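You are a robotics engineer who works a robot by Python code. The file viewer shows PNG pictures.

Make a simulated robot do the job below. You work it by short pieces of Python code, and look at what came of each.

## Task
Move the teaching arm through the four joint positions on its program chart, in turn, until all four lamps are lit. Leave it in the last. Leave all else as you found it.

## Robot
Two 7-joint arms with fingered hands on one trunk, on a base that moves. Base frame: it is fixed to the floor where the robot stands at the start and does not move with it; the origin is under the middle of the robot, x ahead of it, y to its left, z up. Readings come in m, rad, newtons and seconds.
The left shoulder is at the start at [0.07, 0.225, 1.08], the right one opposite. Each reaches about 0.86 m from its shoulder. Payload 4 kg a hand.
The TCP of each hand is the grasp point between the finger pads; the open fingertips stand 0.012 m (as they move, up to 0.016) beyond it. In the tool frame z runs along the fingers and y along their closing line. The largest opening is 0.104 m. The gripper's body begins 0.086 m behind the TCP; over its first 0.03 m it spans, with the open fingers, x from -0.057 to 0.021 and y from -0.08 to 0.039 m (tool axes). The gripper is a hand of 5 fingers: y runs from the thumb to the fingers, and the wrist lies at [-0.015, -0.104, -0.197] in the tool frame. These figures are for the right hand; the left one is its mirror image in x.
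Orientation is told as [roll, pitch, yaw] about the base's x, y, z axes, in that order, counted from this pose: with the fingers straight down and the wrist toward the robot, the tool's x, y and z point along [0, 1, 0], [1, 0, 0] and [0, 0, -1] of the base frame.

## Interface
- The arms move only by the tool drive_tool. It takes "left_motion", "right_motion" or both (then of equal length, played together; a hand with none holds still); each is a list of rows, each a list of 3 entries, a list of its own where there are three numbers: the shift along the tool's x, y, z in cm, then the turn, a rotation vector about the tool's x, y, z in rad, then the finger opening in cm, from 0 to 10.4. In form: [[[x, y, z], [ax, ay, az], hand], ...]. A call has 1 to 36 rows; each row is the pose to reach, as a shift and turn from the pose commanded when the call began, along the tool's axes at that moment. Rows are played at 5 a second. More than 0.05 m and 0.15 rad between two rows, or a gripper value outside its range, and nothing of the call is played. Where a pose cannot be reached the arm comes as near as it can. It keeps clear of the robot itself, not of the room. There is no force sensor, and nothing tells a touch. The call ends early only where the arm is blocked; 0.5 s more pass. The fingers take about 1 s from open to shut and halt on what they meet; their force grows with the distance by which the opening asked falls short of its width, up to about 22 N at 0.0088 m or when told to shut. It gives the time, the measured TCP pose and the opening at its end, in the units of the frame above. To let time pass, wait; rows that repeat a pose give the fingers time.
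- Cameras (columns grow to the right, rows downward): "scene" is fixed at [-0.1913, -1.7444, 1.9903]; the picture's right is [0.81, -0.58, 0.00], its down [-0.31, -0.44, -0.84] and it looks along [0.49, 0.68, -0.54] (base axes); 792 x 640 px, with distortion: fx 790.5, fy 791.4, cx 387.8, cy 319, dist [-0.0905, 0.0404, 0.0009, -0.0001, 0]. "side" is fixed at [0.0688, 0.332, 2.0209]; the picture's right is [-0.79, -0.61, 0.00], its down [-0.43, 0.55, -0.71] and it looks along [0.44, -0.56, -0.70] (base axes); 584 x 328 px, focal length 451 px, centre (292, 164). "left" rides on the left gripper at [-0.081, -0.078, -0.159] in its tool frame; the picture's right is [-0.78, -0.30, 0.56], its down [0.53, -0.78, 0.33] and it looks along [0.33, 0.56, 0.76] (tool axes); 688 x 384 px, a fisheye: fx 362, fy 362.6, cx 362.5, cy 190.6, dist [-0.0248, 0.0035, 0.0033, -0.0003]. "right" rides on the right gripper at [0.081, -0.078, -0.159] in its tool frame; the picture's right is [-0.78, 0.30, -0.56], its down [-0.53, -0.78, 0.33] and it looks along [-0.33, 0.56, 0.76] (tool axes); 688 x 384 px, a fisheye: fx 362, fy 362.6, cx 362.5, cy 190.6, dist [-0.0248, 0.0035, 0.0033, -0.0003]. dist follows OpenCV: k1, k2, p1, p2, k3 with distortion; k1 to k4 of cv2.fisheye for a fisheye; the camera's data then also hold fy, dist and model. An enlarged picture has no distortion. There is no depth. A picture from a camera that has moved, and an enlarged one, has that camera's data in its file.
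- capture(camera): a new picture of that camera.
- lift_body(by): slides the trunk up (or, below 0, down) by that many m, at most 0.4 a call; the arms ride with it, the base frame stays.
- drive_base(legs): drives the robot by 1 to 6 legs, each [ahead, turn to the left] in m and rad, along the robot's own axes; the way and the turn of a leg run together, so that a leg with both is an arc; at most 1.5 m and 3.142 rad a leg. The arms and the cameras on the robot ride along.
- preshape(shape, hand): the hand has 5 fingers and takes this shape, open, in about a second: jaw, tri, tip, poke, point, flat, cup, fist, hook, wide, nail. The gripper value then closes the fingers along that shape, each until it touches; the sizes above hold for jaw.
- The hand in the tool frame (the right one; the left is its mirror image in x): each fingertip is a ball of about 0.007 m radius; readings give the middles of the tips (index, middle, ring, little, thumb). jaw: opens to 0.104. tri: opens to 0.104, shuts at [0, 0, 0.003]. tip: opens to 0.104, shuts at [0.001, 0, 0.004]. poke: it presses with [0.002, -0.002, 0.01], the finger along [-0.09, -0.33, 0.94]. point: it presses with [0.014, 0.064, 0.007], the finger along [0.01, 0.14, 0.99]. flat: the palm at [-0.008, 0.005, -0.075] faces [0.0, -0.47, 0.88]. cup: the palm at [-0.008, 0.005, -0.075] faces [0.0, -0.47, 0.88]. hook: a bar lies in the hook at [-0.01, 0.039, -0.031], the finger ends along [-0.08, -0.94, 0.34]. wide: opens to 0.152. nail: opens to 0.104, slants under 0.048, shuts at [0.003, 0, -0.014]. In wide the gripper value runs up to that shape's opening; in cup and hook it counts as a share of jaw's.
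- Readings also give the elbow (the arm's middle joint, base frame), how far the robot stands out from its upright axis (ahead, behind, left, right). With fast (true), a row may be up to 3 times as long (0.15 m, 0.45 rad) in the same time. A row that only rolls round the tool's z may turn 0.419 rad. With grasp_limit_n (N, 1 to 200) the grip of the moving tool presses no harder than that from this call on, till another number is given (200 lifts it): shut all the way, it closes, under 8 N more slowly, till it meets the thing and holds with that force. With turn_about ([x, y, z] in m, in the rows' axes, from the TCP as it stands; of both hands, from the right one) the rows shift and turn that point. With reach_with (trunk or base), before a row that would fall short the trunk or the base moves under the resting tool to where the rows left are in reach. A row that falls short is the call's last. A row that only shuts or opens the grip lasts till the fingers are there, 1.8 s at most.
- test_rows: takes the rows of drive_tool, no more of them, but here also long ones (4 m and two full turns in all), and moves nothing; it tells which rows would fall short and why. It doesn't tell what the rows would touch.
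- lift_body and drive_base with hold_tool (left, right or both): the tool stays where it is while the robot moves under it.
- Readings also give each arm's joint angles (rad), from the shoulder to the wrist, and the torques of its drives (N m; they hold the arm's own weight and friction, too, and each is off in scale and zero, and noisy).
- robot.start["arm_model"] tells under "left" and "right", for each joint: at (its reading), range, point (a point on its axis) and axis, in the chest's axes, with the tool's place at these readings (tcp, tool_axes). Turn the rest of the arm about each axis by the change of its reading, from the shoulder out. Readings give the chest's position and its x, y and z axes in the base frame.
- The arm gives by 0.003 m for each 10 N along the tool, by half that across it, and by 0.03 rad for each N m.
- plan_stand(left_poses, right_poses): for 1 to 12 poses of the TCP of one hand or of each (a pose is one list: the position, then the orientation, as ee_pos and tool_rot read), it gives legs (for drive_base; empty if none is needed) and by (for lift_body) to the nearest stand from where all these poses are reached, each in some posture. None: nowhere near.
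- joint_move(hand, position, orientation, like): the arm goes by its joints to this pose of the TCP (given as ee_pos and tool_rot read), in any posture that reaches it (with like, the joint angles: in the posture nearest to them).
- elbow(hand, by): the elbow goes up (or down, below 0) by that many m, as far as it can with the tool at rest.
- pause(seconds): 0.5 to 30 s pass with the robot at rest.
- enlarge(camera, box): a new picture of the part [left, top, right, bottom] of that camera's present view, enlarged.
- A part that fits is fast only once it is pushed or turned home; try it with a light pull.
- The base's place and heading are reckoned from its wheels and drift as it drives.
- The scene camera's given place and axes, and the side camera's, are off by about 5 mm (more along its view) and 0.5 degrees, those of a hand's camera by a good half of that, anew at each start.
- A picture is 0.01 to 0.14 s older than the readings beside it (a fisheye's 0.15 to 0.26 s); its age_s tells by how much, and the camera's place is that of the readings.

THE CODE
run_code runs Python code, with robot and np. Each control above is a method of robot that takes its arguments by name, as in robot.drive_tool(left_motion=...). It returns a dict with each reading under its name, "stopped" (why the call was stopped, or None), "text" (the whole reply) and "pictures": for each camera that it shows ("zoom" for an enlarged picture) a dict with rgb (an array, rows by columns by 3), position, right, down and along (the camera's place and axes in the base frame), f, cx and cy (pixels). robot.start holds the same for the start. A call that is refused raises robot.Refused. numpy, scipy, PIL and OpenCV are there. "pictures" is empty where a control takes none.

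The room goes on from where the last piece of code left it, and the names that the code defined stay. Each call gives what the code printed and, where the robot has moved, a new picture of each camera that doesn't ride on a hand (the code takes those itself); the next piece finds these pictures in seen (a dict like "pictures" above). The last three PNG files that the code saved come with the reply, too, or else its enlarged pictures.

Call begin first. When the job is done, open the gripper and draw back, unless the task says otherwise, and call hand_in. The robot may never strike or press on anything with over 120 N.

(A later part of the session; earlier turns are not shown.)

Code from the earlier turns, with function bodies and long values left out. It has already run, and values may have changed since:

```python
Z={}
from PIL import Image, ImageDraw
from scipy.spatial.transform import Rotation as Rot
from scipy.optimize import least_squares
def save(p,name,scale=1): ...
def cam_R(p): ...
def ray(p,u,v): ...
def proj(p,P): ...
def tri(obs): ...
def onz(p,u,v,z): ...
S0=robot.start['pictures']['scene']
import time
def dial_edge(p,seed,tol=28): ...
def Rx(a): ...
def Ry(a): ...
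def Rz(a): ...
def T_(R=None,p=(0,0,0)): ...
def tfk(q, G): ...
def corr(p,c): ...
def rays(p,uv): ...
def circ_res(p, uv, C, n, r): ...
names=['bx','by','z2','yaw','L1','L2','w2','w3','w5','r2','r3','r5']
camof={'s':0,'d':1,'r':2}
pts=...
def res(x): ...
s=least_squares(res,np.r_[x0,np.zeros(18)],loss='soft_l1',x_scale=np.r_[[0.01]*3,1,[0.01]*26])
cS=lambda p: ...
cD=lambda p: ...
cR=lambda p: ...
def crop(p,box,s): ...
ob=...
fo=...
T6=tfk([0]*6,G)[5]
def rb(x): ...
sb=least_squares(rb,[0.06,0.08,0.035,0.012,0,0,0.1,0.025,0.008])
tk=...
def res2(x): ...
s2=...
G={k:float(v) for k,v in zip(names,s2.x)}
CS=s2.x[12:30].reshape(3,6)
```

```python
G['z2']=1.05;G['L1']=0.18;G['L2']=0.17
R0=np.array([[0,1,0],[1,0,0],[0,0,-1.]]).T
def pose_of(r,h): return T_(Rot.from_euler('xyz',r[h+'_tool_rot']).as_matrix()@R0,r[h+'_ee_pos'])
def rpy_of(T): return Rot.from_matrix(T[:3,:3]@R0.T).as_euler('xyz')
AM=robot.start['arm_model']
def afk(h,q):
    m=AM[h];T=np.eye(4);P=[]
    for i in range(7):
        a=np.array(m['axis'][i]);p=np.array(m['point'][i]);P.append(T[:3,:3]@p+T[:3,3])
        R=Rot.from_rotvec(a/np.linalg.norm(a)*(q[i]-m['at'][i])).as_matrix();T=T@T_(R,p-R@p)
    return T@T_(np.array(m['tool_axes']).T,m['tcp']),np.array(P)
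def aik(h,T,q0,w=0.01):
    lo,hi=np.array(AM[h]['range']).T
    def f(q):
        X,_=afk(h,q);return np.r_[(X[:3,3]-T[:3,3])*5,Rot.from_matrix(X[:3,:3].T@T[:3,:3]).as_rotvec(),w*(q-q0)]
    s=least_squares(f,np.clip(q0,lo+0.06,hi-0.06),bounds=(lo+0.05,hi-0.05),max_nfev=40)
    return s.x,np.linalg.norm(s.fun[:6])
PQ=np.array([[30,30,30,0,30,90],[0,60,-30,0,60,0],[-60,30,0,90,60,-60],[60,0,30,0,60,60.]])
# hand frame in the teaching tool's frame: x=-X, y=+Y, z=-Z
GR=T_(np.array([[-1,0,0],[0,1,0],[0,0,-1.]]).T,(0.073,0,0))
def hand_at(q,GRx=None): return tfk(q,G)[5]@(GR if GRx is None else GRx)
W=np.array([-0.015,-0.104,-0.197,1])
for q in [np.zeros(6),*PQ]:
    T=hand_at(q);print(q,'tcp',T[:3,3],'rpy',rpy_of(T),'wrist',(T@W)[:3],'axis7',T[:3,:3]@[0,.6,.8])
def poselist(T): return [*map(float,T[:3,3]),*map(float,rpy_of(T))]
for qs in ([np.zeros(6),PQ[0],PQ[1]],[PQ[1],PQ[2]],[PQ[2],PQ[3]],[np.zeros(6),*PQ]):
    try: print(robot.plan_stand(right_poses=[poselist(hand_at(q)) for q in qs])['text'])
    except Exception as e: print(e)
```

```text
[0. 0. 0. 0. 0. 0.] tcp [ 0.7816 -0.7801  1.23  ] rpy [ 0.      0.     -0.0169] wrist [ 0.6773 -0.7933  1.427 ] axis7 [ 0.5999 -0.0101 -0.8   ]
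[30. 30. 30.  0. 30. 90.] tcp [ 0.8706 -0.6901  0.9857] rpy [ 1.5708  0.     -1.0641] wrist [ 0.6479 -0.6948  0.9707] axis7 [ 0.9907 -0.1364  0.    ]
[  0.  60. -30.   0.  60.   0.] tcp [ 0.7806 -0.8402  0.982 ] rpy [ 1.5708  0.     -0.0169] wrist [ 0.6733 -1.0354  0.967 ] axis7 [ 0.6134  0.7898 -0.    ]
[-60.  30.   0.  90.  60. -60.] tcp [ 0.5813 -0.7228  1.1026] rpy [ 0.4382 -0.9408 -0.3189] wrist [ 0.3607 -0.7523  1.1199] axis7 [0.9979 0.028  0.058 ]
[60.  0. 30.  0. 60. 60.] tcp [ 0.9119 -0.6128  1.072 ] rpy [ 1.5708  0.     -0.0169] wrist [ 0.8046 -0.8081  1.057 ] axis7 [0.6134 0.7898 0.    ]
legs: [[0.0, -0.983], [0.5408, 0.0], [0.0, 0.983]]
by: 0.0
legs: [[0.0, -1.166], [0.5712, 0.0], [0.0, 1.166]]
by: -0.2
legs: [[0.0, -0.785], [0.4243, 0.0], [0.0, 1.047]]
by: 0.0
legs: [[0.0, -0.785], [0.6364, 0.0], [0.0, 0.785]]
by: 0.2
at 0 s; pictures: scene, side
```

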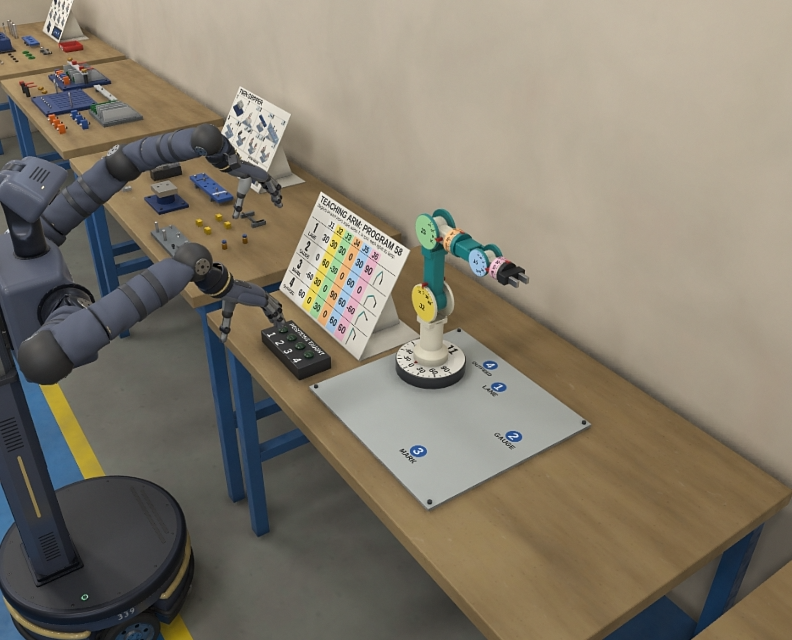

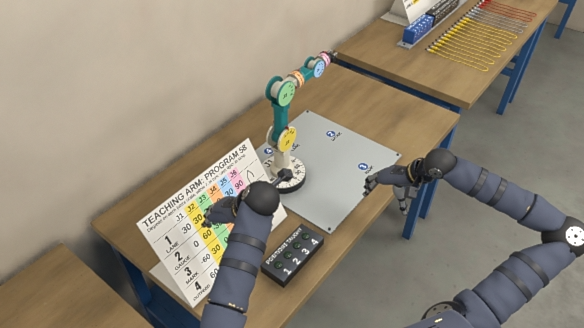

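```python
for nm,(u,v) in dict(nearleft=(208,315),edge=(490,638),edge2=(330,458)).items(): print(nm,onz(cS(S0),u,v,0.85))
print('leg foot',onz(cS(S0),258,535,0),onz(cS(S0),238,502,0))
def qpath(a,b,step=5):
    a=np.array(a,float);b=np.array(b,float);n=int(np.ceil(np.abs(b-a).max()/step)); return [a+(b-a)*i/n for i in range(1,n+1)]
def chestT(x,y,hd,z): return T_(Rz(hd),(x,y,z))
def trace(qs,C,q0,GRx=None,show=False):
    lo,hi=np.array(AM['right']['range']).T;Ci=np.linalg.inv(C);out=[];q=np.array(q0)
    for t in qs:
        q,e=aik('right',Ci@hand_at(t,GRx),q);X,P=afk('right',q);el=C[:3,:3]@P[3]+C[:3,3]
        out.append((e,np.minimum(q-lo,hi-q).min(),el,q.copy()))
        if show: print(t.round(),round(e,3),q.round(2),el.round(2))
    return out
qr=np.array(robot.start['right_joint angles'])
path=[np.zeros(6)]+qpath(np.zeros(6),[0,0,0,0,30,0],15)+qpath([0,0,0,0,30,0],PQ[0],15)+qpath(PQ[0],PQ[1],15)+qpath(PQ[1],PQ[2],15)+qpath(PQ[2],PQ[3],15)
t0=time.time()
o=trace(path,chestT(0.17,-0.72,0,1.25),qr,show=True);print(time.time()-t0)
```

```text
nearleft [0.448 0.008 0.85 ]
edge [ 0.4106 -1.1851  0.85  ]
edge2 [ 0.4238 -0.6607  0.85  ]
leg foot [ 0.4901 -0.035   0.    ] [0.5024 0.1374 0.    ]
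[0. 0. 0. 0. 0. 0.] 0.242 [-1.1   2.52  1.45  1.73  1.36 -1.21  1.19] [ 0.49 -1.12  1.37]
[ 0.  0.  0.  0. 15.  0.] 0.096 [-1.1   2.52  1.37  1.7   1.45 -1.04  1.28] [ 0.49 -1.12  1.37]
[ 0.  0.  0.  0. 30.  0.] 0.0 [-1.1   2.5   1.26  1.7   1.51 -0.79  1.37] [ 0.49 -1.13  1.37]
[ 5.  5.  5.  0. 30. 15.] 0.001 [-1.1   2.46  1.01  1.83  0.77 -0.45  2.1 ] [ 0.48 -1.14  1.36]
[10. 10. 10.  0. 30. 30.] 0.123 [-1.1   2.52  0.81  1.87  0.01 -0.55  2.95] [ 0.49 -1.13  1.36]
[15. 15. 15.  0. 30. 45.] 0.435 [-1.1   2.52  0.81  1.9   0.1  -0.63  2.95] [ 0.49 -1.13  1.36]
[20. 20. 20.  0. 30. 60.] 0.724 [-1.1   2.52  0.83  1.9   0.25 -0.65  2.95] [ 0.49 -1.13  1.36]
[25. 25. 25.  0. 30. 75.] 0.978 [-1.1   2.52  0.85  1.88  0.44 -0.64  2.95] [ 0.49 -1.13  1.36]
[30. 30. 30.  0. 30. 90.] 1.19 [-1.1   2.52  0.87  1.86  0.67 -0.62  2.95] [ 0.49 -1.13  1.36]
[25. 35. 20.  0. 35. 75.] 1.051 [-1.1   2.52  0.82  1.83  0.65 -0.53  2.95] [ 0.49 -1.13  1.36]
[20. 40. 10.  0. 40. 60.] 0.931 [-1.1   2.52  0.77  1.79  0.62 -0.42  2.95] [ 0.49 -1.13  1.36]
[15. 45.  0.  0. 45. 45.] 0.837 [-1.1   2.52  0.72  1.75  0.6  -0.28  2.95] [ 0.49 -1.13  1.36]
[ 10.  50. -10.   0.  50.  30.] 0.775 [-1.1   2.52  0.65  1.7   0.58 -0.12  2.95] [ 0.49 -1.13  1.36]
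[  5.  55. -20.   0.  55.  15.] 0.51 [-1.1   2.52  0.33  1.84  2.04  0.69  1.41] [ 0.49 -1.13  1.36]
[  0.  60. -30.   0.  60.   0.] 0.469 [-1.1   2.52  0.25  1.8   1.76  0.76  1.61] [ 0.49 -1.13  1.36]
[-10.  55. -25.  15.  60. -10.] 0.419 [-1.1   2.52  0.22  1.92  1.92  0.94  1.23] [ 0.49 -1.13  1.35]
[-20.  50. -20.  30.  60. -20.] 0.363 [-1.1   2.52  0.22  2.05  2.03  1.1   0.86] [ 0.49 -1.13  1.35]
[-30.  45. -15.  45.  60. -30.] 0.306 [-1.1   2.52  0.25  2.2   2.16  1.24  0.46] [ 0.49 -1.13  1.36]
[-40.  40. -10.  60.  60. -40.] 0.283 [-1.1   2.52  0.33  2.38  2.35  1.36  0.03] [ 0.49 -1.13  1.36]
[-50.  35.  -5.  75.  60. -50.] 0.372 [-1.1   2.52  0.48  2.46  2.54  1.37 -0.31] [ 0.49 -1.13  1.36]
[-60.  30.   0.  90.  60. -60.] 0.628 [-1.1   2.52  0.7   2.46  2.81  1.29 -0.62] [ 0.49 -1.13  1.36]
[-45.  26.   4.  79.  60. -45.] 0.324 [-1.1   2.52  0.54  2.46  2.57  1.44 -0.41] [ 0.49 -1.13  1.36]
[-30.  22.   8.  68.  60. -30.] 0.332 [-1.1   2.52  0.44  2.2   2.29  1.29  0.04] [ 0.49 -1.13  1.36]
[-15.  19.  11.  56.  60. -15.] 0.473 [-1.1   2.52  0.47  2.    2.18  1.11  0.44] [ 0.49 -1.13  1.36]
[ 0. 15. 15. 45. 60.  0.] 0.643 [-1.1   2.52  0.53  1.89  2.17  0.92  0.74] [ 0.49 -1.13  1.36]
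[15. 11. 19. 34. 60. 15.] 0.787 [-1.1   2.52  0.61  1.83  2.21  0.73  0.95] [ 0.49 -1.13  1.36]
[30.  8. 22. 22. 60. 30.] 0.891 [-1.1   2.52  0.68  1.8   2.26  0.55  1.08] [ 0.49 -1.13  1.36]
[45.  4. 26. 11. 60. 45.] 0.966 [-1.1   2.52  0.75  1.79  2.31  0.39  1.13] [ 0.49 -1.13  1.36]
[60.  0. 30.  0. 60. 60.] 1.029 [-1.1   2.52  0.81  1.78  2.38  0.25  1.07] [ 0.49 -1.13  1.36]
1.3447191715240479
at 0 s; pictures: none, as the robot has not moved
```

```python
def allsol(h,T,n=30,seed=0):
    rng=np.random.default_rng(seed);lo,hi=np.array(AM[h]['range']).T;S=[]
    for i in range(n):
        q0=rng.uniform(lo,hi);q0[0]=rng.uniform(0,2);q0[1]=rng.uniform(0,1.3)
        q,e=aik(h,T,q0,0.002)
        if e<0.005:S.append((np.minimum(q-lo,hi-q).min(),q,afk(h,q)[1][3]))
    return sorted(S,key=lambda s:-s[0])
C=chestT(0.17,-0.68,0,1.25)
for m,q,el in allsol('right',np.linalg.inv(C)@hand_at(np.zeros(6)))[:14]: print(round(m,2),q.round(2),el.round(2))
```

```text
0.73 [ 2.14  0.49 -1.84  1.55 -1.64  1.28 -2.05] [ 0.33 -0.36  0.16]
0.68 [ 2.09  0.5  -1.76  1.55 -1.69  1.33 -2.05] [ 0.33 -0.37  0.14]
0.67 [ 2.08  0.51 -1.75  1.55 -1.69  1.33 -2.05] [ 0.33 -0.37  0.14]
0.63 [ 2.03  0.51 -1.68  1.55 -1.74  1.38 -2.06] [ 0.34 -0.37  0.13]
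0.54 [ 1.94  0.52 -1.54  1.55  1.32 -1.46  1.06] [ 0.35 -0.37  0.11]
0.54 [ 1.94  0.52 -1.54  1.55 -1.82  1.47 -2.08] [ 0.35 -0.37  0.11]
0.53 [ 1.93  0.52 -1.53  1.55  1.31 -1.47  1.06] [ 0.35 -0.37  0.1 ]
0.48 [ 2.31  0.43 -2.09  1.55  1.67 -1.11  1.09] [ 0.3  -0.35  0.2 ]
0.46 [ 2.32  0.43 -2.11  1.55  1.68 -1.09  1.09] [ 0.3  -0.35  0.2 ]
0.3 [ 1.67  0.46 -1.15  1.55  1.07 -1.7   0.97] [ 0.37 -0.36  0.04]
0.29 [ 1.65  0.46 -1.13  1.55  1.06 -1.72  0.96] [ 0.37 -0.35  0.03]
0.29 [ 1.65  0.45 -1.13  1.55  1.06 -1.72  0.96] [ 0.37 -0.35  0.03]
0.25 [ 1.61  0.43 -1.06  1.55  1.01 -1.76  0.94] [ 0.38 -0.35  0.02]
0.14 [ 1.5   0.37 -0.89  1.55  0.87 -1.86  0.86] [ 0.38 -0.33 -0.01]
at 0 s; pictures: none, as the robot has not moved
```

```python
qa=np.array([1.94,0.52,-1.54,1.55,1.32,-1.46,1.06]); qb=np.array([1.94,0.52,-1.54,1.55,-1.82,1.47,-2.08])
for qq in (qa,qb):
    print('---');o=trace(path,chestT(0.2,-0.70,0,1.28),qq,show=True)
```

```text
---
[0. 0. 0. 0. 0. 0.] 0.0 [ 1.91  0.52 -1.56  1.7   1.28 -1.47  1.21] [ 0.55 -1.07  1.38]
[ 0.  0.  0.  0. 15.  0.] 0.0 [ 1.8   0.66 -1.5   1.79  1.28 -1.27  1.3 ] [ 0.53 -1.11  1.34]
[ 0.  0.  0.  0. 30.  0.] 0.0 [ 1.67  0.78 -1.45  1.86  1.26 -1.04  1.38] [ 0.52 -1.14  1.31]
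[ 5.  5.  5.  0. 30. 15.] 0.0 [ 1.39  0.87 -1.39  1.96  0.78 -0.78  1.63] [ 0.49 -1.16  1.24]
[10. 10. 10.  0. 30. 30.] 0.0 [ 0.98  0.82 -1.16  1.93  0.21 -0.64  1.94] [ 0.47 -1.15  1.15]
[15. 15. 15.  0. 30. 45.] 0.0 [ 0.61  0.61 -0.88  1.82 -0.31 -0.55  2.18] [ 0.44 -1.1   1.06]
[20. 20. 20.  0. 30. 60.] 0.0 [ 0.38  0.3  -0.67  1.64 -0.82 -0.47  2.46] [ 0.4  -1.01  0.99]
[25. 25. 25.  0. 30. 75.] 0.0 [ 0.36  0.11 -0.68  1.45 -1.24 -0.62  2.91] [ 0.4  -0.95  0.98]
[30. 30. 30.  0. 30. 90.] 0.036 [ 0.24 -0.28 -0.37  1.31 -1.56 -0.56  2.95] [ 0.36 -0.83  0.98]
[25. 35. 20.  0. 35. 75.] 0.0 [ 0.22 -0.12 -0.36  1.4  -1.38 -0.35  2.91] [ 0.36 -0.88  0.97]
[20. 40. 10.  0. 40. 60.] 0.0 [ 0.26  0.15 -0.49  1.48 -1.06 -0.26  2.88] [ 0.37 -0.96  0.97]
[15. 45.  0.  0. 45. 45.] 0.0 [ 0.28  0.34 -0.53  1.5  -0.96 -0.08  2.95] [ 0.37 -1.02  0.98]
[ 10.  50. -10.   0.  50.  30.] 0.0 [ 0.28  0.45 -0.49  1.48 -0.86  0.16  2.95] [ 0.37 -1.06  1.  ]
[  5.  55. -20.   0.  55.  15.] 0.0 [ 0.29  0.53 -0.47  1.43 -0.8   0.42  2.95] [ 0.37 -1.08  1.01]
[  0.  60. -30.   0.  60.   0.] 0.0 [ 0.32  0.59 -0.46  1.36 -0.75  0.66  2.94] [ 0.37 -1.1   1.02]
[-10.  55. -25.  15.  60. -10.] 0.0 [ 0.09  0.5  -0.28  1.58 -0.78  0.55  2.69] [ 0.32 -1.08  0.99]
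[-20.  50. -20.  30.  60. -20.] 0.0 [-0.08  0.41 -0.17  1.8  -0.88  0.45  2.47] [ 0.26 -1.05  0.98]
[-30.  45. -15.  45.  60. -30.] 0.0 [-0.23  0.36 -0.16  2.03 -1.04  0.27  2.31] [ 0.22 -1.04  0.97]
[-40.  40. -10.  60.  60. -40.] 0.0 [-0.31  0.47 -0.36  2.26 -1.1  -0.15  2.07] [ 0.2  -1.07  0.99]
[-50.  35.  -5.  75.  60. -50.] 0.0 [-0.31  0.42 -0.63  2.44 -1.06 -0.57  1.53] [ 0.19 -1.05  0.98]
[-60.  30.   0.  90.  60. -60.] 0.0 [-0.37  0.09 -0.91  2.46 -1.34 -0.84  1.08] [ 0.16 -0.94  0.97]
[-45.  26.   4.  79.  60. -45.] 0.0 [-0.23  0.35 -0.54  2.36 -1.05 -0.42  1.52] [ 0.21 -1.03  0.97]
[-30.  22.   8.  68.  60. -30.] 0.0 [-0.11  0.22 -0.26  2.05 -0.81  0.13  1.65] [ 0.25 -0.99  0.96]
[-15.  19.  11.  56.  60. -15.] 0.0 [ 0.11  0.15 -0.22  1.7  -0.64  0.41  1.77] [ 0.32 -0.97  0.96]
[ 0. 15. 15. 45. 60.  0.] 0.0 [ 0.3   0.1  -0.25  1.39 -0.54  0.55  1.91] [ 0.39 -0.95  0.97]
[15. 11. 19. 34. 60. 15.] 0.0 [ 0.46  0.08 -0.34  1.17 -0.49  0.56  2.09] [ 0.43 -0.94  0.99]
[30.  8. 22. 22. 60. 30.] 0.0 [ 0.6   0.09 -0.48  1.04 -0.47  0.49  2.32] [ 0.47 -0.94  1.02]
[45.  4. 26. 11. 60. 45.] 0.0 [ 0.75  0.14 -0.71  0.98 -0.46  0.39  2.59] [ 0.5  -0.96  1.05]
[60.  0. 30.  0. 60. 60.] 0.0 [ 0.94  0.18 -1.02  0.93 -0.47  0.32  2.88] [ 0.54 -0.97  1.1 ]
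---
[0. 0. 0. 0. 0. 0.] 0.0 [ 1.91  0.52 -1.56  1.7  -1.86  1.48 -1.94] [ 0.55 -1.07  1.38]
[ 0.  0.  0.  0. 15.  0.] 0.0 [ 1.8   0.66 -1.5   1.79 -1.87  1.27 -1.85] [ 0.53 -1.11  1.34]
[ 0.  0.  0.  0. 30.  0.] 0.0 [ 1.67  0.78 -1.45  1.86 -1.89  1.04 -1.77] [ 0.52 -1.14  1.31]
[ 5.  5.  5.  0. 30. 15.] 0.0 [ 1.39  0.87 -1.39  1.96 -2.36  0.78 -1.51] [ 0.49 -1.16  1.24]
[10. 10. 10.  0. 30. 30.] 0.001 [ 0.76  0.72 -0.86  1.93 -2.81  0.7  -1.51] [ 0.46 -1.13  1.1 ]
[15. 15. 15.  0. 30. 45.] 0.001 [ 0.27  0.09 -0.23  1.82 -2.81  0.56 -2.23] [ 0.38 -0.95  0.97]
[20. 20. 20.  0. 30. 60.] 0.0 [ 0.18 -0.2  -0.1   1.64 -2.81  0.26 -2.41] [ 0.35 -0.86  0.97]
[25. 25. 25.  0. 30. 75.] 0.029 [ 0.17 -0.35 -0.07  1.43 -2.26 -0.07 -2.95] [ 0.34 -0.81  0.98]
[30. 30. 30.  0. 30. 90.] 0.058 [ 0.24 -0.35 -0.25  1.21 -2.01 -0.49 -2.95] [ 0.36 -0.81  0.99]
[25. 35. 20.  0. 35. 75.] 0.028 [ 0.17 -0.35 -0.06  1.37 -2.09 -0.09 -2.95] [ 0.34 -0.81  0.98]
[20. 40. 10.  0. 40. 60.] 0.0 [ 0.16 -0.28  0.03  1.48 -2.13  0.22 -2.85] [ 0.34 -0.84  0.97]
[15. 45.  0.  0. 45. 45.] 0.0 [ 0.17 -0.11  0.03  1.5  -1.9   0.41 -2.91] [ 0.34 -0.89  0.96]
[ 10.  50. -10.   0.  50.  30.] 0.003 [ 0.18  0.13 -0.07  1.48 -1.6   0.5  -2.95] [ 0.35 -0.97  0.96]
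[  5.  55. -20.   0.  55.  15.] 0.037 [ 0.2   0.16  0.03  1.47 -1.57  0.79 -2.95] [ 0.35 -0.98  0.96]
[  0.  60. -30.   0.  60.   0.] 0.069 [ 0.23  0.16  0.15  1.44 -1.57  1.07 -2.95] [ 0.36 -0.98  0.97]
[-10.  55. -25.  15.  60. -10.] 0.169 [ 0.03  0.25  0.02  1.74 -1.57  0.74 -2.95] [ 0.3  -1.01  0.96]
[-20.  50. -20.  30.  60. -20.] 0.001 [ 0.23  0.88 -0.84  1.8  -2.29 -0.44 -2.07] [ 0.33 -1.17  1.07]
[-30.  45. -15.  45.  60. -30.] 0.0 [-0.13  0.66 -0.44  2.03 -2.4  -0.2  -2.44] [ 0.25 -1.12  1.01]
[-40.  40. -10.  60.  60. -40.] 0.0 [-0.36  0.32 -0.26  2.26 -2.7   0.07 -2.68] [ 0.18 -1.03  0.98]
[-50.  35.  -5.  75.  60. -50.] 0.145 [-0.49  0.12 -0.27  2.43 -2.81  0.22 -2.95] [ 0.13 -0.96  0.98]
[-60.  30.   0.  90.  60. -60.] 0.534 [-0.49  0.17 -0.29  2.46 -2.81  0.24 -2.95] [ 0.13 -0.97  0.98]
[-45.  26.   4.  79.  60. -45.] 0.124 [-0.35  0.14 -0.28  2.34 -2.81  0.17 -2.95] [ 0.18 -0.97  0.97]
[-30.  22.   8.  68.  60. -30.] 0.0 [-0.07  0.33 -0.36  2.05 -2.65 -0.1  -2.73] [ 0.27 -1.03  0.97]
[-15.  19.  11.  56.  60. -15.] 0.0 [ 0.25  0.46 -0.58  1.7  -2.59 -0.39 -2.33] [ 0.36 -1.06  0.99]
[ 0. 15. 15. 45. 60.  0.] 0.0 [ 0.49  0.42 -0.77  1.39 -2.57 -0.55 -1.99] [ 0.43 -1.05  1.02]
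[15. 11. 19. 34. 60. 15.] 0.0 [ 0.66  0.35 -0.91  1.17 -2.55 -0.58 -1.7 ] [ 0.47 -1.02  1.04]
[30.  8. 22. 22. 60. 30.] 0.0 [ 0.8   0.29 -1.05  1.04 -2.52 -0.52 -1.46] [ 0.51 -1.    1.06]
[45.  4. 26. 11. 60. 45.] 0.0 [ 0.95  0.27 -1.23  0.98 -2.51 -0.41 -1.22] [ 0.54 -1.    1.1 ]
[60.  0. 30.  0. 60. 60.] 0.0 [ 1.14  0.25 -1.5   0.93 -2.53 -0.34 -0.95] [ 0.57 -0.99  1.15]
at 0 s; pictures: none, as the robot has not moved
```

```python
def aik2(h,T,q0,w=0.02):
    lo,hi=np.array(AM[h]['range']).T
    def f(q):
        X,_=afk(h,q);m=np.minimum(q-lo,hi-q)
        return np.r_[(X[:3,3]-T[:3,3])*5,Rot.from_matrix(X[:3,:3].T@T[:3,:3]).as_rotvec(),w*(q-q0),0.05*np.maximum(0,0.7-m)]
    s=least_squares(f,np.clip(q0,lo+0.06,hi-0.06),bounds=(lo+0.05,hi-0.05),max_nfev=25)
    return s.x,np.linalg.norm(s.fun[:6])
def trace(qs,C,q0,GRx=None,show=False):
    lo,hi=np.array(AM['right']['range']).T;Ci=np.linalg.inv(C);out=[];q=np.array(q0)
    for t in qs:
        q,e=aik2('right',Ci@hand_at(t,GRx),q);X,P=afk('right',q);el=C[:3,:3]@P[3]+C[:3,3]
        out.append((e,np.minimum(q-lo,hi-q).min(),el,q.copy()))
        if show: print(t.round(),round(e,3),q.round(2),el.round(2))
    return out
for x,y,z in [(0.2,-0.5,1.28),(0.2,-0.6,1.28),(0.2,-0.5,1.18),(0.2,-0.6,1.18),(0.2,-0.55,1.36),(0.17,-0.6,1.2),(0.17,-0.7,1.2),(0.17,-0.5,1.2)]:
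    o=trace(path,chestT(x,y,0,z),qa)
    print((x,y,z),'err',round(max(a[0] for a in o),3),'margins',[round(float(min(a[1] for a in o[i:j])),2) for i,j in ((0,9),(9,15),(15,21),(21,29))],'elbow z',round(min(a[2][2] for a in o),2), 'P1',o[8][3].round(1))
```

```text
(0.2, -0.5, 1.28) err 0.229 margins [0.6, 0.68, 0.05, 0.2] elbow z 1.07 P1 [ 0.7  0.6 -1.2  1.5  2.3  1.   0.3]
(0.2, -0.6, 1.28) err 0.19 margins [0.11, 0.4, 0.05, 0.12] elbow z 0.96 P1 [ 0.2 -0.1 -0.3  1.5 -1.4 -0.5  2.9]
(0.2, -0.5, 1.18) err 0.51 margins [0.3, 0.39, 0.05, 0.05] elbow z 1.04 P1 [ 1.   0.8 -1.4  1.8  2.6  1.2  0.2]
(0.2, -0.6, 1.18) err 0.446 margins [0.45, 0.53, 0.05, 0.05] elbow z 0.86 P1 [ 0.3  0.  -0.5  1.7 -0.9 -0.7  2.5]
(0.2, -0.55, 1.36) err 0.002 margins [0.34, 0.61, 0.07, 0.37] elbow z 1.04 P1 [ 0.2 -0.1 -0.2  1.2  1.1  0.4  0.5]
(0.17, -0.6, 1.2) err 0.348 margins [0.38, 0.54, 0.05, 0.05] elbow z 0.9 P1 [ 0.3 -0.  -0.4  1.6 -1.  -0.6  2.6]
(0.17, -0.7, 1.2) err 0.122 margins [0.19, 0.4, 0.05, 0.06] elbow z 0.87 P1 [ 0.5 -0.1 -0.6  1.4 -1.1 -0.8  2.8]
(0.17, -0.5, 1.2) err 0.397 margins [0.34, 0.45, 0.05, 0.11] elbow z 1.04 P1 [ 0.9  0.7 -1.4  1.6  2.5  1.1  0.2]
at 0 s; pictures: none, as the robot has not moved
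```

```python
r=robot.lift_body(by=0.28); print(r['text'])
def chest_of(r): return T_(np.array(r['chest axes']).T,r['chest position'])
C=chest_of(r)
for q in ([0.3,0.5,0,1.9,0,0,0],[-0.3,0.25,0,1.5,0,0,0],[-0.35,0.2,0,0.8,0,0,0],[-0.3,0.2,0,0.6,0,0,0]):
    X,P=afk('left',q);T=C@X;print(q,T[:3,3],T[:3,2],'cam',(T@[-0.081,-0.078,-0.159,1])[:3],'el',P[3])
ql=np.array(r['left_joint angles'])
for q in qpath(ql*57.3,np.array([-0.3,0.2,0,0.6,0,0,0])*57.3,15):
    X,P=afk('left',q/57.3);print((C@X)[:3,3])
```

```text
clock: 3.9
left_ee_pos: [0.5736, -0.0993, 1.4481]
left_tool_rot: [0.0, 0.001, 0.001]
left_finger_gap: 0.1035
left_shape: jaw
left_fingertips: [[-0.0057, 0.0583, 0.0032], [0.0111, 0.0591, 0.004], [0.0281, 0.06, -0.0006], [0.0431, 0.0568, -0.019], [0.0, -0.0591, 0.0015]]
left_joint angles: [2.128, -0.08, -1.456, 1.004, -1.712, 1.627, -2.066]
left_joint torques: [15.34, 3.94, 6.81, -2.18, -0.6, -0.26, -0.02]
left_elbow: [0.3467, 0.18, 1.537]
right_ee_pos: [0.3621, -0.4597, 1.3674]
right_tool_rot: [0.003, -0.003, 0.0]
right_finger_gap: 0.1037
right_shape: jaw
right_fingertips: [[0.0062, 0.0579, 0.0021], [-0.0106, 0.0591, 0.0044], [-0.028, 0.0588, 0.0003], [-0.0431, 0.057, -0.0192], [0.0003, -0.0591, 0.0019]]
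right_joint angles: [0.817, 2.138, -0.438, 2.025, 2.012, -1.148, 0.18]
right_joint torques: [1.69, 8.34, 4.81, -4.71, -0.01, 0.53, -0.05]
right_elbow: [-0.0401, -0.5085, 1.4869]
trunk travel left (down, up): [-0.855, 0.085]
robot x, y, heading: [-0.0014, 0.0013, -0.003]
stands out: [0.65, 0.27, 0.308, 0.579]
chest position: [0.0009, 0.0, 1.3598]
chest axes: [[1.0, 0.0, -0.0003], [0.0, 1.0, 0.0003], [0.0003, -0.0003, 1.0]]
[0.3, 0.5, 0, 1.9, 0, 0, 0] [0.6434 0.3132 1.3355] [0.9886 0.1495 0.0195] cam [0.4937 0.2539 1.2259] el [ 0.1747  0.3834 -0.2707]
[-0.3, 0.25, 0, 1.5, 0, 0, 0] [0.4693 0.3153 0.8037] [ 0.532   0.1628 -0.831 ] cam [0.313  0.2255 0.8774] el [-0.0054  0.3069 -0.3114]
[-0.35, 0.2, 0, 0.8, 0, 0, 0] [0.1611 0.3575 0.5524] [-0.1882  0.1966 -0.9623] cam [0.1091 0.2492 0.7056] el [-0.0221  0.2908 -0.3107]
[-0.3, 0.2, 0, 0.6, 0, 0, 0] [0.0999 0.3693 0.528 ] [-0.3334  0.1987 -0.9216] cam [0.0748 0.2576 0.6855] el [-0.0064  0.2908 -0.3149]
[ 0.5705 -0.1573  1.3857]
[ 0.576  -0.1939  1.3556]
[ 0.61   -0.1969  1.3327]
[ 0.668  -0.1615  1.2838]
[ 0.7233 -0.0906  1.1854]
[0.7389 0.0058 1.0361]
[0.6838 0.1133 0.8591]
[0.5473 0.217  0.6923]
[0.3423 0.3046 0.5738]
[0.0999 0.3693 0.528 ]
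at 4 s; pictures: scene, side
```

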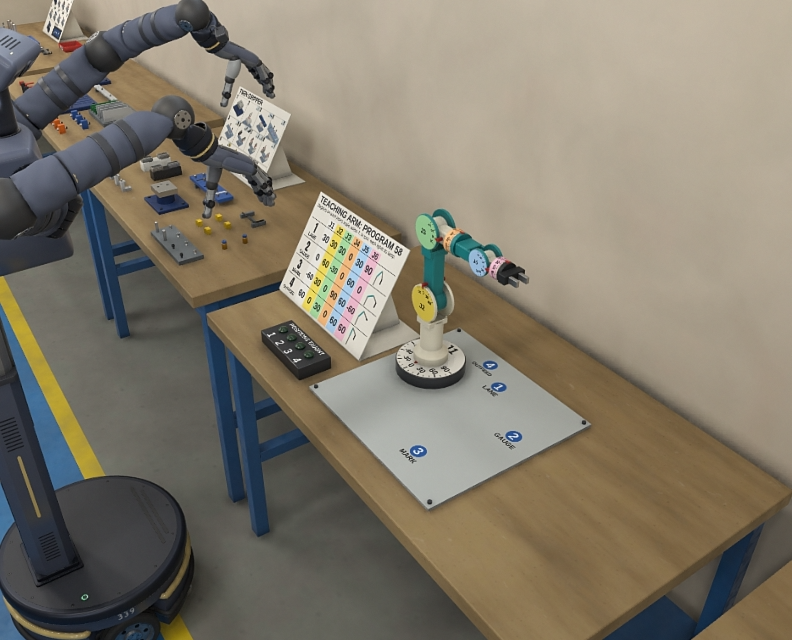

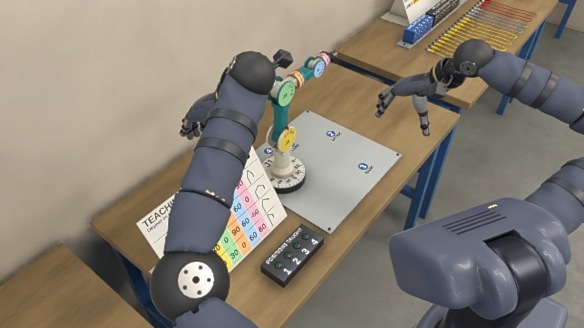

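```python
stg=[ql,np.array([0.3,0.4,0,2.1,0,0,0]),np.array([-0.9,0.3,0,2.2,0,0,0]),np.array([-0.3,0.2,0,0.6,0,0,0])]
for a,b in zip(stg[:-1],stg[1:]):
    print('--')
    for s_ in np.linspace(0,1,7):
        X,P=afk('left',a+(b-a)*s_);T=C@X;print(T[:3,3].round(2),(T@[-0.081,-0.078,-0.159,1])[:3].round(2))
```

```text
--
[ 0.57 -0.1   1.45] [ 0.5  -0.18  1.61]
[ 0.5  -0.2   1.41] [ 0.51 -0.16  1.6 ]
[ 0.45 -0.21  1.47] [ 0.56 -0.09  1.57]
[ 0.47 -0.13  1.55] [0.6  0.   1.49]
[0.54 0.   1.56] [0.59 0.08 1.39]
[0.59 0.15 1.5 ] [0.54 0.15 1.31]
[0.59 0.25 1.41] [0.45 0.2  1.28]
--
[0.59 0.25 1.41] [0.45 0.2  1.28]
[0.58 0.25 1.31] [0.42 0.2  1.21]
[0.56 0.24 1.22] [0.38 0.19 1.14]
[0.52 0.24 1.13] [0.33 0.19 1.09]
[0.46 0.24 1.06] [0.28 0.18 1.05]
[0.4  0.23 0.99] [0.21 0.18 1.02]
[0.32 0.23 0.94] [0.14 0.17 1.01]
--
[0.32 0.23 0.94] [0.14 0.17 1.01]
[0.31 0.27 0.84] [0.15 0.2  0.93]
[0.28 0.3  0.75] [0.15 0.22 0.86]
[0.25 0.33 0.68] [0.14 0.23 0.8 ]
[0.21 0.35 0.61] [0.12 0.25 0.75]
[0.15 0.36 0.56] [0.1  0.26 0.71]
[0.1  0.37 0.53] [0.07 0.26 0.69]
at 4 s; pictures: none, as the robot has not moved
```

```python
def jm(h,T,like=None):
    kw=dict(hand=h,position=[float(v) for v in T[:3,3]],orientation=[float(v) for v in rpy_of(T)])
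    if like is not None: kw['like']=[float(v) for v in like]
    return robot.joint_move(**kw)
for q in ([0.3,0.4,0,2.1,0,0,0],[-0.9,0.35,0,2.33,0,0,0],[-0.3,0.22,0,0.6,0,0,0]):
    try:
        r=jm('left',chest_of(r)@afk('left',q)[0],q); print(r['stopped'],r['left_ee_pos'],r['left_joint angles'])
        if r['stopped'] or np.abs(np.array(r['left_joint angles'])-q).max()>0.6: break
    except robot.Refused as e: print('refused',e);break
print(r['text'])
```

```text
refused it found no way there; nothing moved
clock: 3.9
left_ee_pos: [0.5736, -0.0993, 1.4481]
left_tool_rot: [0.0, 0.001, 0.001]
left_finger_gap: 0.1035
left_shape: jaw
left_fingertips: [[-0.0057, 0.0583, 0.0032], [0.0111, 0.0591, 0.004], [0.0281, 0.06, -0.0006], [0.0431, 0.0568, -0.019], [0.0, -0.0591, 0.0015]]
left_joint angles: [2.128, -0.08, -1.456, 1.004, -1.712, 1.627, -2.066]
left_joint torques: [15.34, 3.94, 6.81, -2.18, -0.6, -0.26, -0.02]
left_elbow: [0.3467, 0.18, 1.537]
right_ee_pos: [0.3621, -0.4597, 1.3674]
right_tool_rot: [0.003, -0.003, 0.0]
right_finger_gap: 0.1037
right_shape: jaw
right_fingertips: [[0.0062, 0.0579, 0.0021], [-0.0106, 0.0591, 0.0044], [-0.028, 0.0588, 0.0003], [-0.0431, 0.057, -0.0192], [0.0003, -0.0591, 0.0019]]
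right_joint angles: [0.817, 2.138, -0.438, 2.025, 2.012, -1.148, 0.18]
right_joint torques: [1.69, 8.34, 4.81, -4.71, -0.01, 0.53, -0.05]
right_elbow: [-0.0401, -0.5085, 1.4869]
trunk travel left (down, up): [-0.855, 0.085]
robot x, y, heading: [-0.0014, 0.0013, -0.003]
stands out: [0.65, 0.27, 0.308, 0.579]
chest position: [0.0009, 0.0, 1.3598]
chest axes: [[1.0, 0.0, -0.0003], [0.0, 1.0, 0.0003], [0.0003, -0.0003, 1.0]]
at 4 s; pictures: scene, side
```

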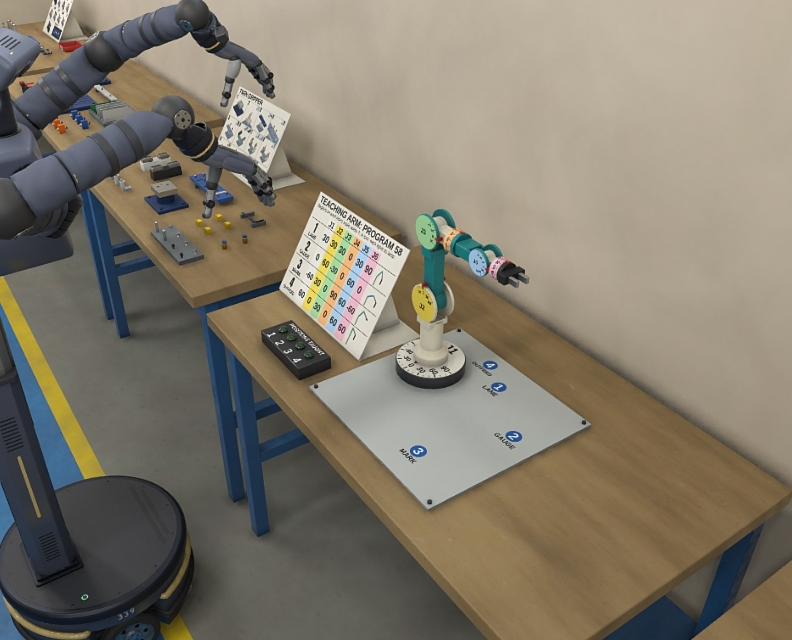

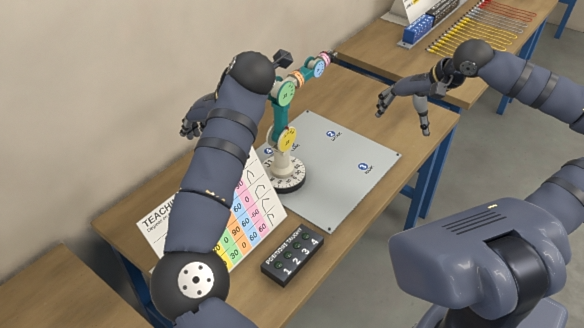

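```python
def jpath(h,qs):
    global r
    for q in qs:
        try:
            r=jm(h,chest_of(r)@afk(h,q)[0],q); print(r['stopped'],r[h+'_ee_pos'],r[h+'_joint angles'])
            if r['stopped'] or np.abs(np.array(r[h+'_joint angles'])-q).max()>0.6: print('off');return False
        except robot.Refused as e: print('refused',e,q);return False
    return True
q1=np.array([0.3,0.4,0,2.1,0,0,0])
ok=jpath('left',[np.array([1.9,0.4,-1.2,1.4,-1.7,1.3,-1.7]),np.array([1.4,0.5,-0.7,1.6,-1.1,0.8,-1.1]),np.array([0.9,0.45,-0.3,1.8,-0.5,0.4,-0.5]),q1])
```

```text
None [0.605, -0.0263, 1.4821] [2.079, 0.436, -1.484, 1.396, -1.501, 1.122, -1.696]
refused it found no way there; nothing moved [ 1.4  0.5 -0.7  1.6 -1.1  0.8 -1.1]
at 6 s; pictures: scene, side
```

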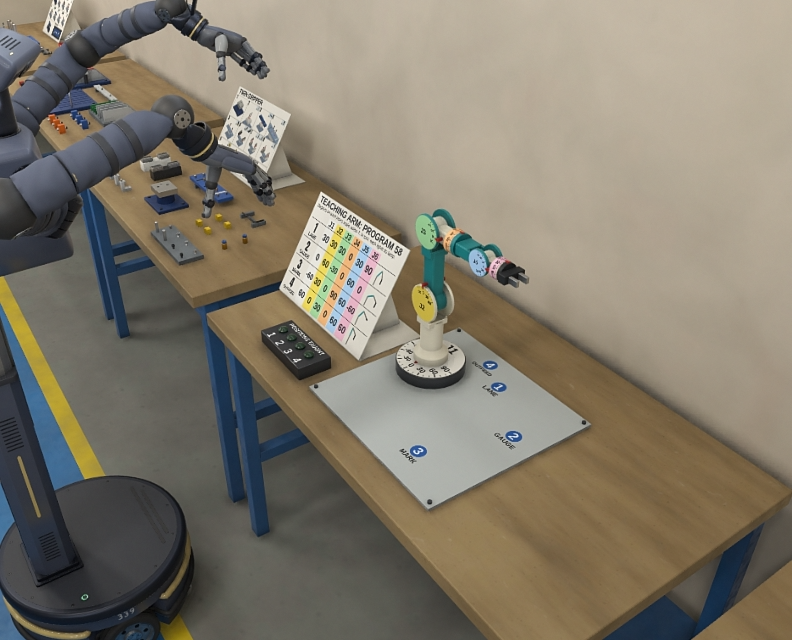

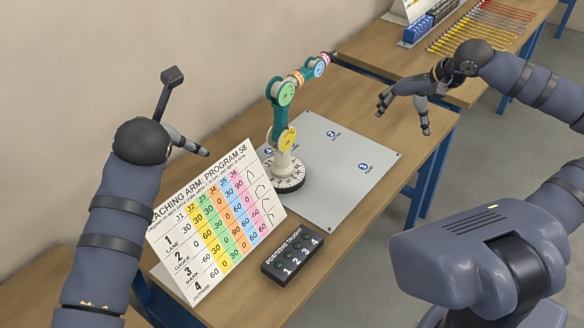

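```python
def interp(A,B,dp=0.03,dr=0.10):
    rv=Rot.from_matrix(A[:3,:3].T@B[:3,:3]).as_rotvec();d=B[:3,3]-A[:3,3]
    n=max(1,int(np.ceil(max(np.linalg.norm(d)/dp,np.linalg.norm(rv)/dr))))
    return [T_(A[:3,:3]@Rot.from_rotvec(rv*i/n).as_matrix(),A[:3,3]+d*i/n) for i in range(1,n+1)]
def rows_of(T0,Ts,g):
    Ti=np.linalg.inv(T0);o=[]
    for k,T in enumerate(Ts):
        D=Ti@T;o.append([[float(v) for v in D[:3,3]*100],[float(v) for v in Rot.from_matrix(D[:3,:3]).as_rotvec()],float(g[k] if np.ndim(g) else g)])
    return o
CMD={'left':pose_of(r,'left'),'right':pose_of(r,'right')}
def sync(h): CMD[h]=pose_of(r,h)
def dense(T0,Ts,dp=0.03,dr=0.10):
    o=[];A=T0
    for T in Ts: o+=interp(A,T,dp,dr);A=T
    return o
def test(h,Ts,g=10.4):
    return robot.test_rows(**{h+'_motion':rows_of(CMD[h],Ts,g)})['text']
def play(h,Ts,g,dp=0.03,dr=0.10,n=30,**kw):
    global r
    Ts=dense(CMD[h],Ts,dp,dr)
    for i in range(0,len(Ts),n):
        ch=Ts[i:i+n]; r=robot.drive_tool(**{h+'_motion':rows_of(CMD[h],ch,g)},**kw); CMD[h]=ch[-1]
        M=pose_of(r,h);D=np.linalg.inv(CMD[h])@M;e=D[:3,3];a=Rot.from_matrix(D[:3,:3]).as_rotvec()
        print(h,'t',r['clock'],'stopped',r['stopped'],'err mm',(e*1000).round(1),'deg',np.degrees(a).round(1),'gap',r[h+'_finger_gap'],'q',np.round(r[h+'_joint angles'],2))
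        if r['stopped'] or np.linalg.norm(e)>0.015 or np.linalg.norm(a)>0.12: print(r['text']); return False
    return True
C=chest_of(r)
qs=[np.array([1.4,0.5,-0.7,1.6,-1.1,0.8,-1.1]),np.array([0.9,0.45,-0.3,1.8,-0.5,0.4,-0.5]),q1,np.array([-0.3,0.35,0,2.3,0,0,0]),np.array([-0.9,0.35,0,2.3,0,0,0]),np.array([-0.6,0.3,0,1.4,0,0,0]),np.array([-0.3,0.22,0,0.6,0,0,0])]
Ts=[C@afk('left',q)[0] for q in qs]
for T in Ts: print(T[:3,3],rpy_of(T))
print(test('left',Ts))
```

```text
[ 0.5345 -0.0131  1.5966] [-2.3051  0.6179 -0.7716]
[0.5706 0.1469 1.5987] [ 2.6776 -0.0793 -1.8184]
[0.5856 0.2542 1.4063] [ 2.0451 -1.1392 -1.9608]
[0.4964 0.2172 1.2045] [ 0.9799 -1.1651 -1.0475]
[0.3346 0.2172 0.9912] [ 0.2837 -0.7036 -0.4648]
[0.2521 0.3512 0.6803] [ 0.2488 -0.1285 -0.2054]
[0.1007 0.3849 0.5304] [0.2237 0.3448 0.0108]
left hand would fall short: row 3, 4, 5, 6, 7 (row 3: joint 5, 7 at its end (1 is at the shoulder); short by 0.021 m and 0.506 rad; another posture of the arm reaches the last pose; with reach_with the robot looks for a place from which the rows are in reach)
left fingertips at the last pose, as now bent (base frame): [[0.155, 0.382, 0.506], [0.157, 0.398, 0.509], [0.16, 0.414, 0.516], [0.165, 0.425, 0.537], [0.046, 0.386, 0.548]]
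at 6 s; pictures: scene, side
```

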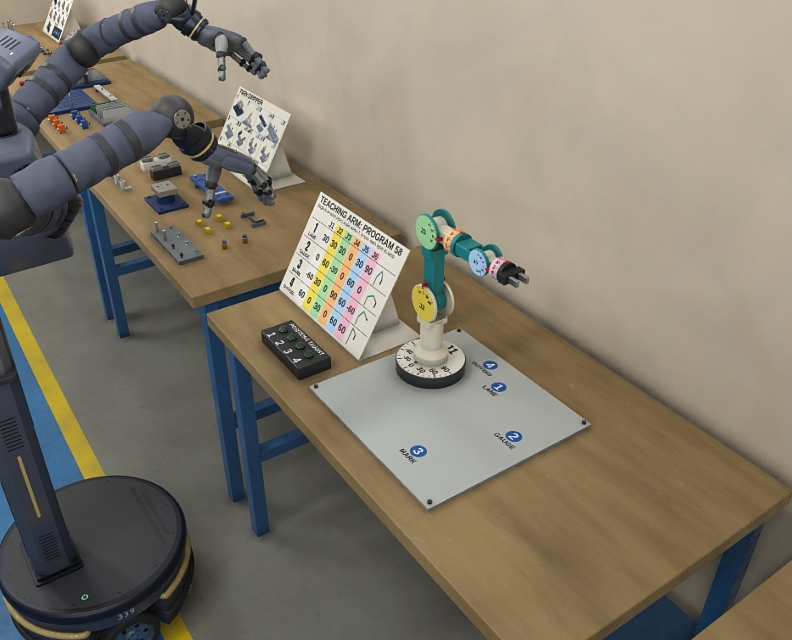

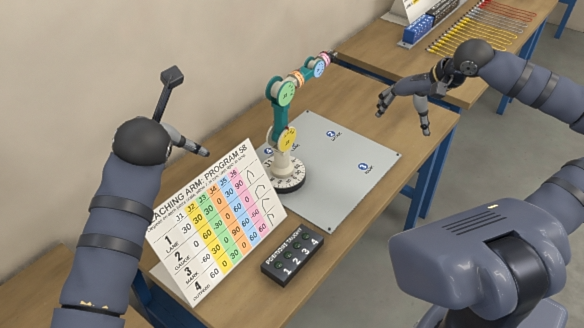

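```python
qs=[np.array(q) for q in ([1.4,0.7,-0.9,1.6,-1.5,0.9,-1.6],[0.7,0.6,-0.3,1.9,-1.5,0.7,-1.6],[0.0,0.5,0,2.2,-1.5,0.6,-1.6],[-0.7,0.4,0,2.2,-1.5,0.6,-1.6],[-0.7,0.35,0,1.4,-1.5,0.5,-1.6],[-0.4,0.25,0,0.7,-1.5,0.4,-1.6])]
Ts=[C@afk('left',q)[0] for q in qs]
for T in Ts: print(T[:3,3],rpy_of(T),(T@[-0.081,-0.078,-0.159,1])[:3])
print(test('left',Ts))
```

```text
[0.6184 0.0493 1.4378] [-1.3935  0.3149 -0.0077] [0.5787 0.1919 1.5644]
[0.5621 0.0926 1.4189] [-1.986   0.2824 -0.1896] [0.5249 0.2811 1.4502]
[0.4809 0.1367 1.2918] [-2.2888  0.4847 -0.1979] [0.4273 0.3239 1.2896]
[0.3468 0.1304 1.0504] [-2.7699  1.1202 -0.5285] [0.2923 0.3165 1.0689]
[0.2143 0.2756 0.7127] [ 0.5628  1.2815 -3.1068] [0.1438 0.4266 0.8135]
[0.1354 0.3337 0.5629] [ 0.2781  0.9333 -3.0925] [0.071  0.4522 0.7034]
every row is in reach
left fingertips at the last pose, as now bent (base frame): [[0.105, 0.339, 0.513], [0.103, 0.322, 0.515], [0.096, 0.306, 0.519], [0.08, 0.296, 0.535], [0.173, 0.336, 0.609]]
at 6 s; pictures: scene, side
```

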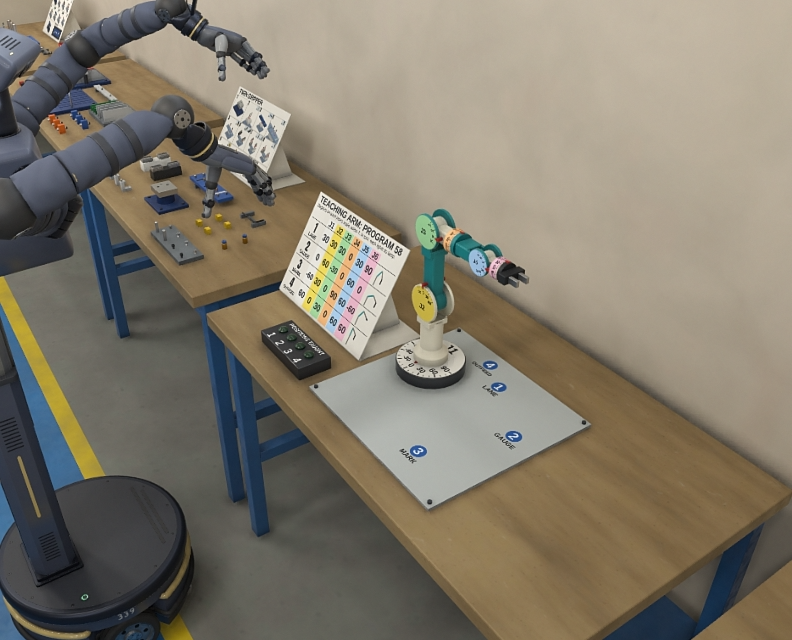

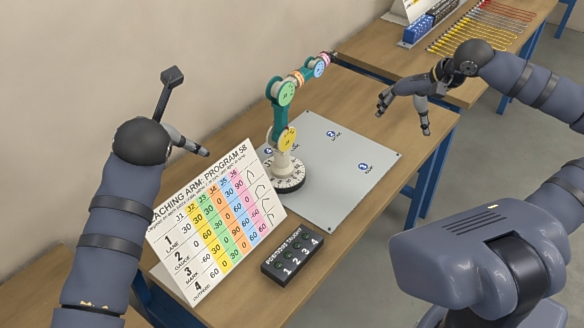

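```python
r=robot.drive_base(legs=[[0,-1.568],[0.55,0],[0,1.571]]); print(r['text'])
```

```text
clock: 16.7
left_ee_pos: [0.5803, -0.5953, 1.4814]
left_tool_rot: [-0.71, 0.061, 0.053]
left_finger_gap: 0.1035
left_shape: jaw
left_fingertips: [[-0.0057, 0.0583, 0.0032], [0.0111, 0.0591, 0.004], [0.0281, 0.06, -0.0006], [0.0431, 0.0568, -0.019], [0.0, -0.0591, 0.0015]]
left_joint angles: [2.079, 0.435, -1.48, 1.391, -1.501, 1.129, -1.7]
left_joint torques: [15.19, 0.56, 9.01, -2.06, -0.45, -0.81, -0.14]
left_elbow: [0.3295, -0.2102, 1.5098]
right_ee_pos: [0.3169, -1.0169, 1.3697]
right_tool_rot: [0.001, -0.002, -0.05]
right_finger_gap: 0.1037
right_shape: jaw
right_fingertips: [[0.0062, 0.0579, 0.0021], [-0.0106, 0.0591, 0.0044], [-0.028, 0.0588, 0.0003], [-0.0431, 0.057, -0.0192], [0.0003, -0.0591, 0.0019]]
right_joint angles: [0.815, 2.136, -0.431, 2.021, 2.014, -1.154, 0.182]
right_joint torques: [1.14, 7.62, 4.68, -4.08, -0.21, 0.64, -0.02]
right_elbow: [-0.0905, -1.0449, 1.4877]
trunk travel left (down, up): [-0.854, 0.086]
robot x, y, heading: [-0.0222, -0.5401, -0.051]
stands out: [0.679, 0.27, 0.416, 0.579]
chest position: [-0.022, -0.5422, 1.3581]
chest axes: [[0.9988, -0.0489, -0.0002], [0.0489, 0.9988, -0.0001], [0.0002, 0.0001, 1.0]]
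at 17 s; pictures: scene, side
```

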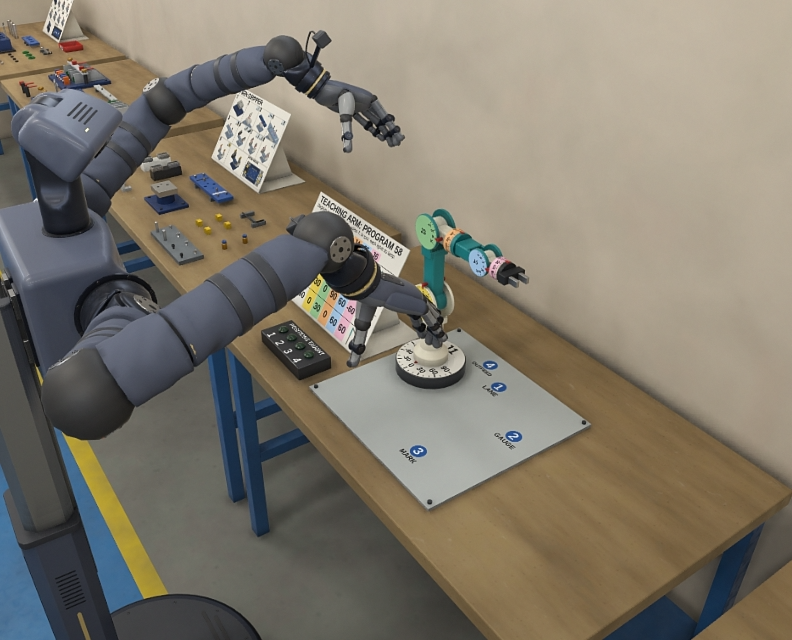

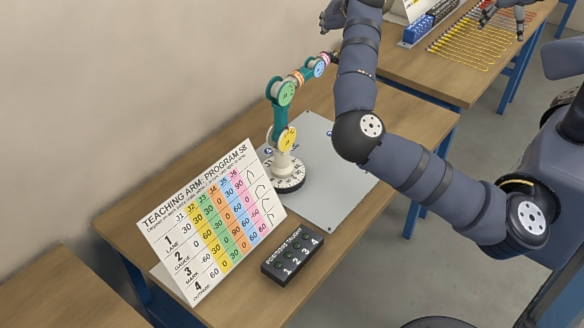

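```python
sync('left');sync('right');C=chest_of(r)
qs[-1]=np.array([-0.45,0.27,0,0.7,-1.5,0.3,-1.6])
Ts=[C@afk('left',q)[0] for q in qs]
t=test('left',Ts);print(t)
if 'every row' in t: play('left',Ts,10.4,dp=0.04,dr=0.13)
print(r['text'])
save(robot.capture(camera='left')['pictures']['left'],'a.png');save(robot.capture(camera='right')['pictures']['right'],'b.png')
```

```text
every row is in reach
left fingertips at the last pose, as now bent (base frame): [[0.063, -0.169, 0.513], [0.059, -0.186, 0.513], [0.052, -0.201, 0.515], [0.037, -0.213, 0.531], [0.133, -0.184, 0.605]]
left t 23.2 stopped None err mm [ 1.9 -0.8  0.8] deg [ 0.2 -0.3 -0. ] gap 0.1037 q [-0.71  0.69 -0.37  1.61 -0.65  0.19 -2.16]
left t 25.2 stopped None err mm [ 2.3 -2.4  1.6] deg [ 0.5 -0.   0.1] gap 0.1037 q [-0.4   0.42 -0.48  0.7  -0.63  0.14 -2.02]
clock: 25.2
left_ee_pos: [0.0966, -0.1807, 0.5613]
left_tool_rot: [0.092, 0.9, 3.013]
left_finger_gap: 0.1037
left_shape: jaw
left_fingertips: [[-0.0057, 0.0583, 0.0032], [0.0111, 0.0591, 0.004], [0.0281, 0.06, -0.0006], [0.0431, 0.0568, -0.019], [0.0, -0.0591, 0.0015]]
left_joint angles: [-0.405, 0.419, -0.478, 0.695, -0.627, 0.145, -2.025]
left_joint torques: [-3.36, 5.4, 0.29, 0.57, -0.01, 0.3, 0.02]
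left_elbow: [-0.0404, -0.1879, 1.0729]
right_ee_pos: [0.3168, -1.0173, 1.3676]
right_tool_rot: [0.001, -0.002, -0.05]
right_finger_gap: 0.1037
right_shape: jaw
right_fingertips: [[0.0062, 0.0579, 0.0021], [-0.0106, 0.0591, 0.0044], [-0.028, 0.0588, 0.0003], [-0.0431, 0.057, -0.0192], [0.0003, -0.0591, 0.0019]]
right_joint angles: [0.817, 2.136, -0.435, 2.023, 2.012, -1.152, 0.182]
right_joint torques: [1.55, 8.21, 4.45, -4.22, -0.16, 0.61, -0.05]
right_elbow: [-0.0905, -1.0449, 1.4877]
left joints allow a turn about the tool's z of: [0.349, -0.524]
trunk travel left (down, up): [-0.854, 0.086]
robot x, y, heading: [-0.0222, -0.5401, -0.051]
stands out: [0.438, 0.27, 0.428, 0.579]
chest position: [-0.0223, -0.5413, 1.3598]
chest axes: [[0.9988, -0.0492, -0.0001], [0.0492, 0.9988, 0.0002], [0.0001, -0.0002, 1.0]]
at 25 s; pictures: scene, side, a.png, b.png
```

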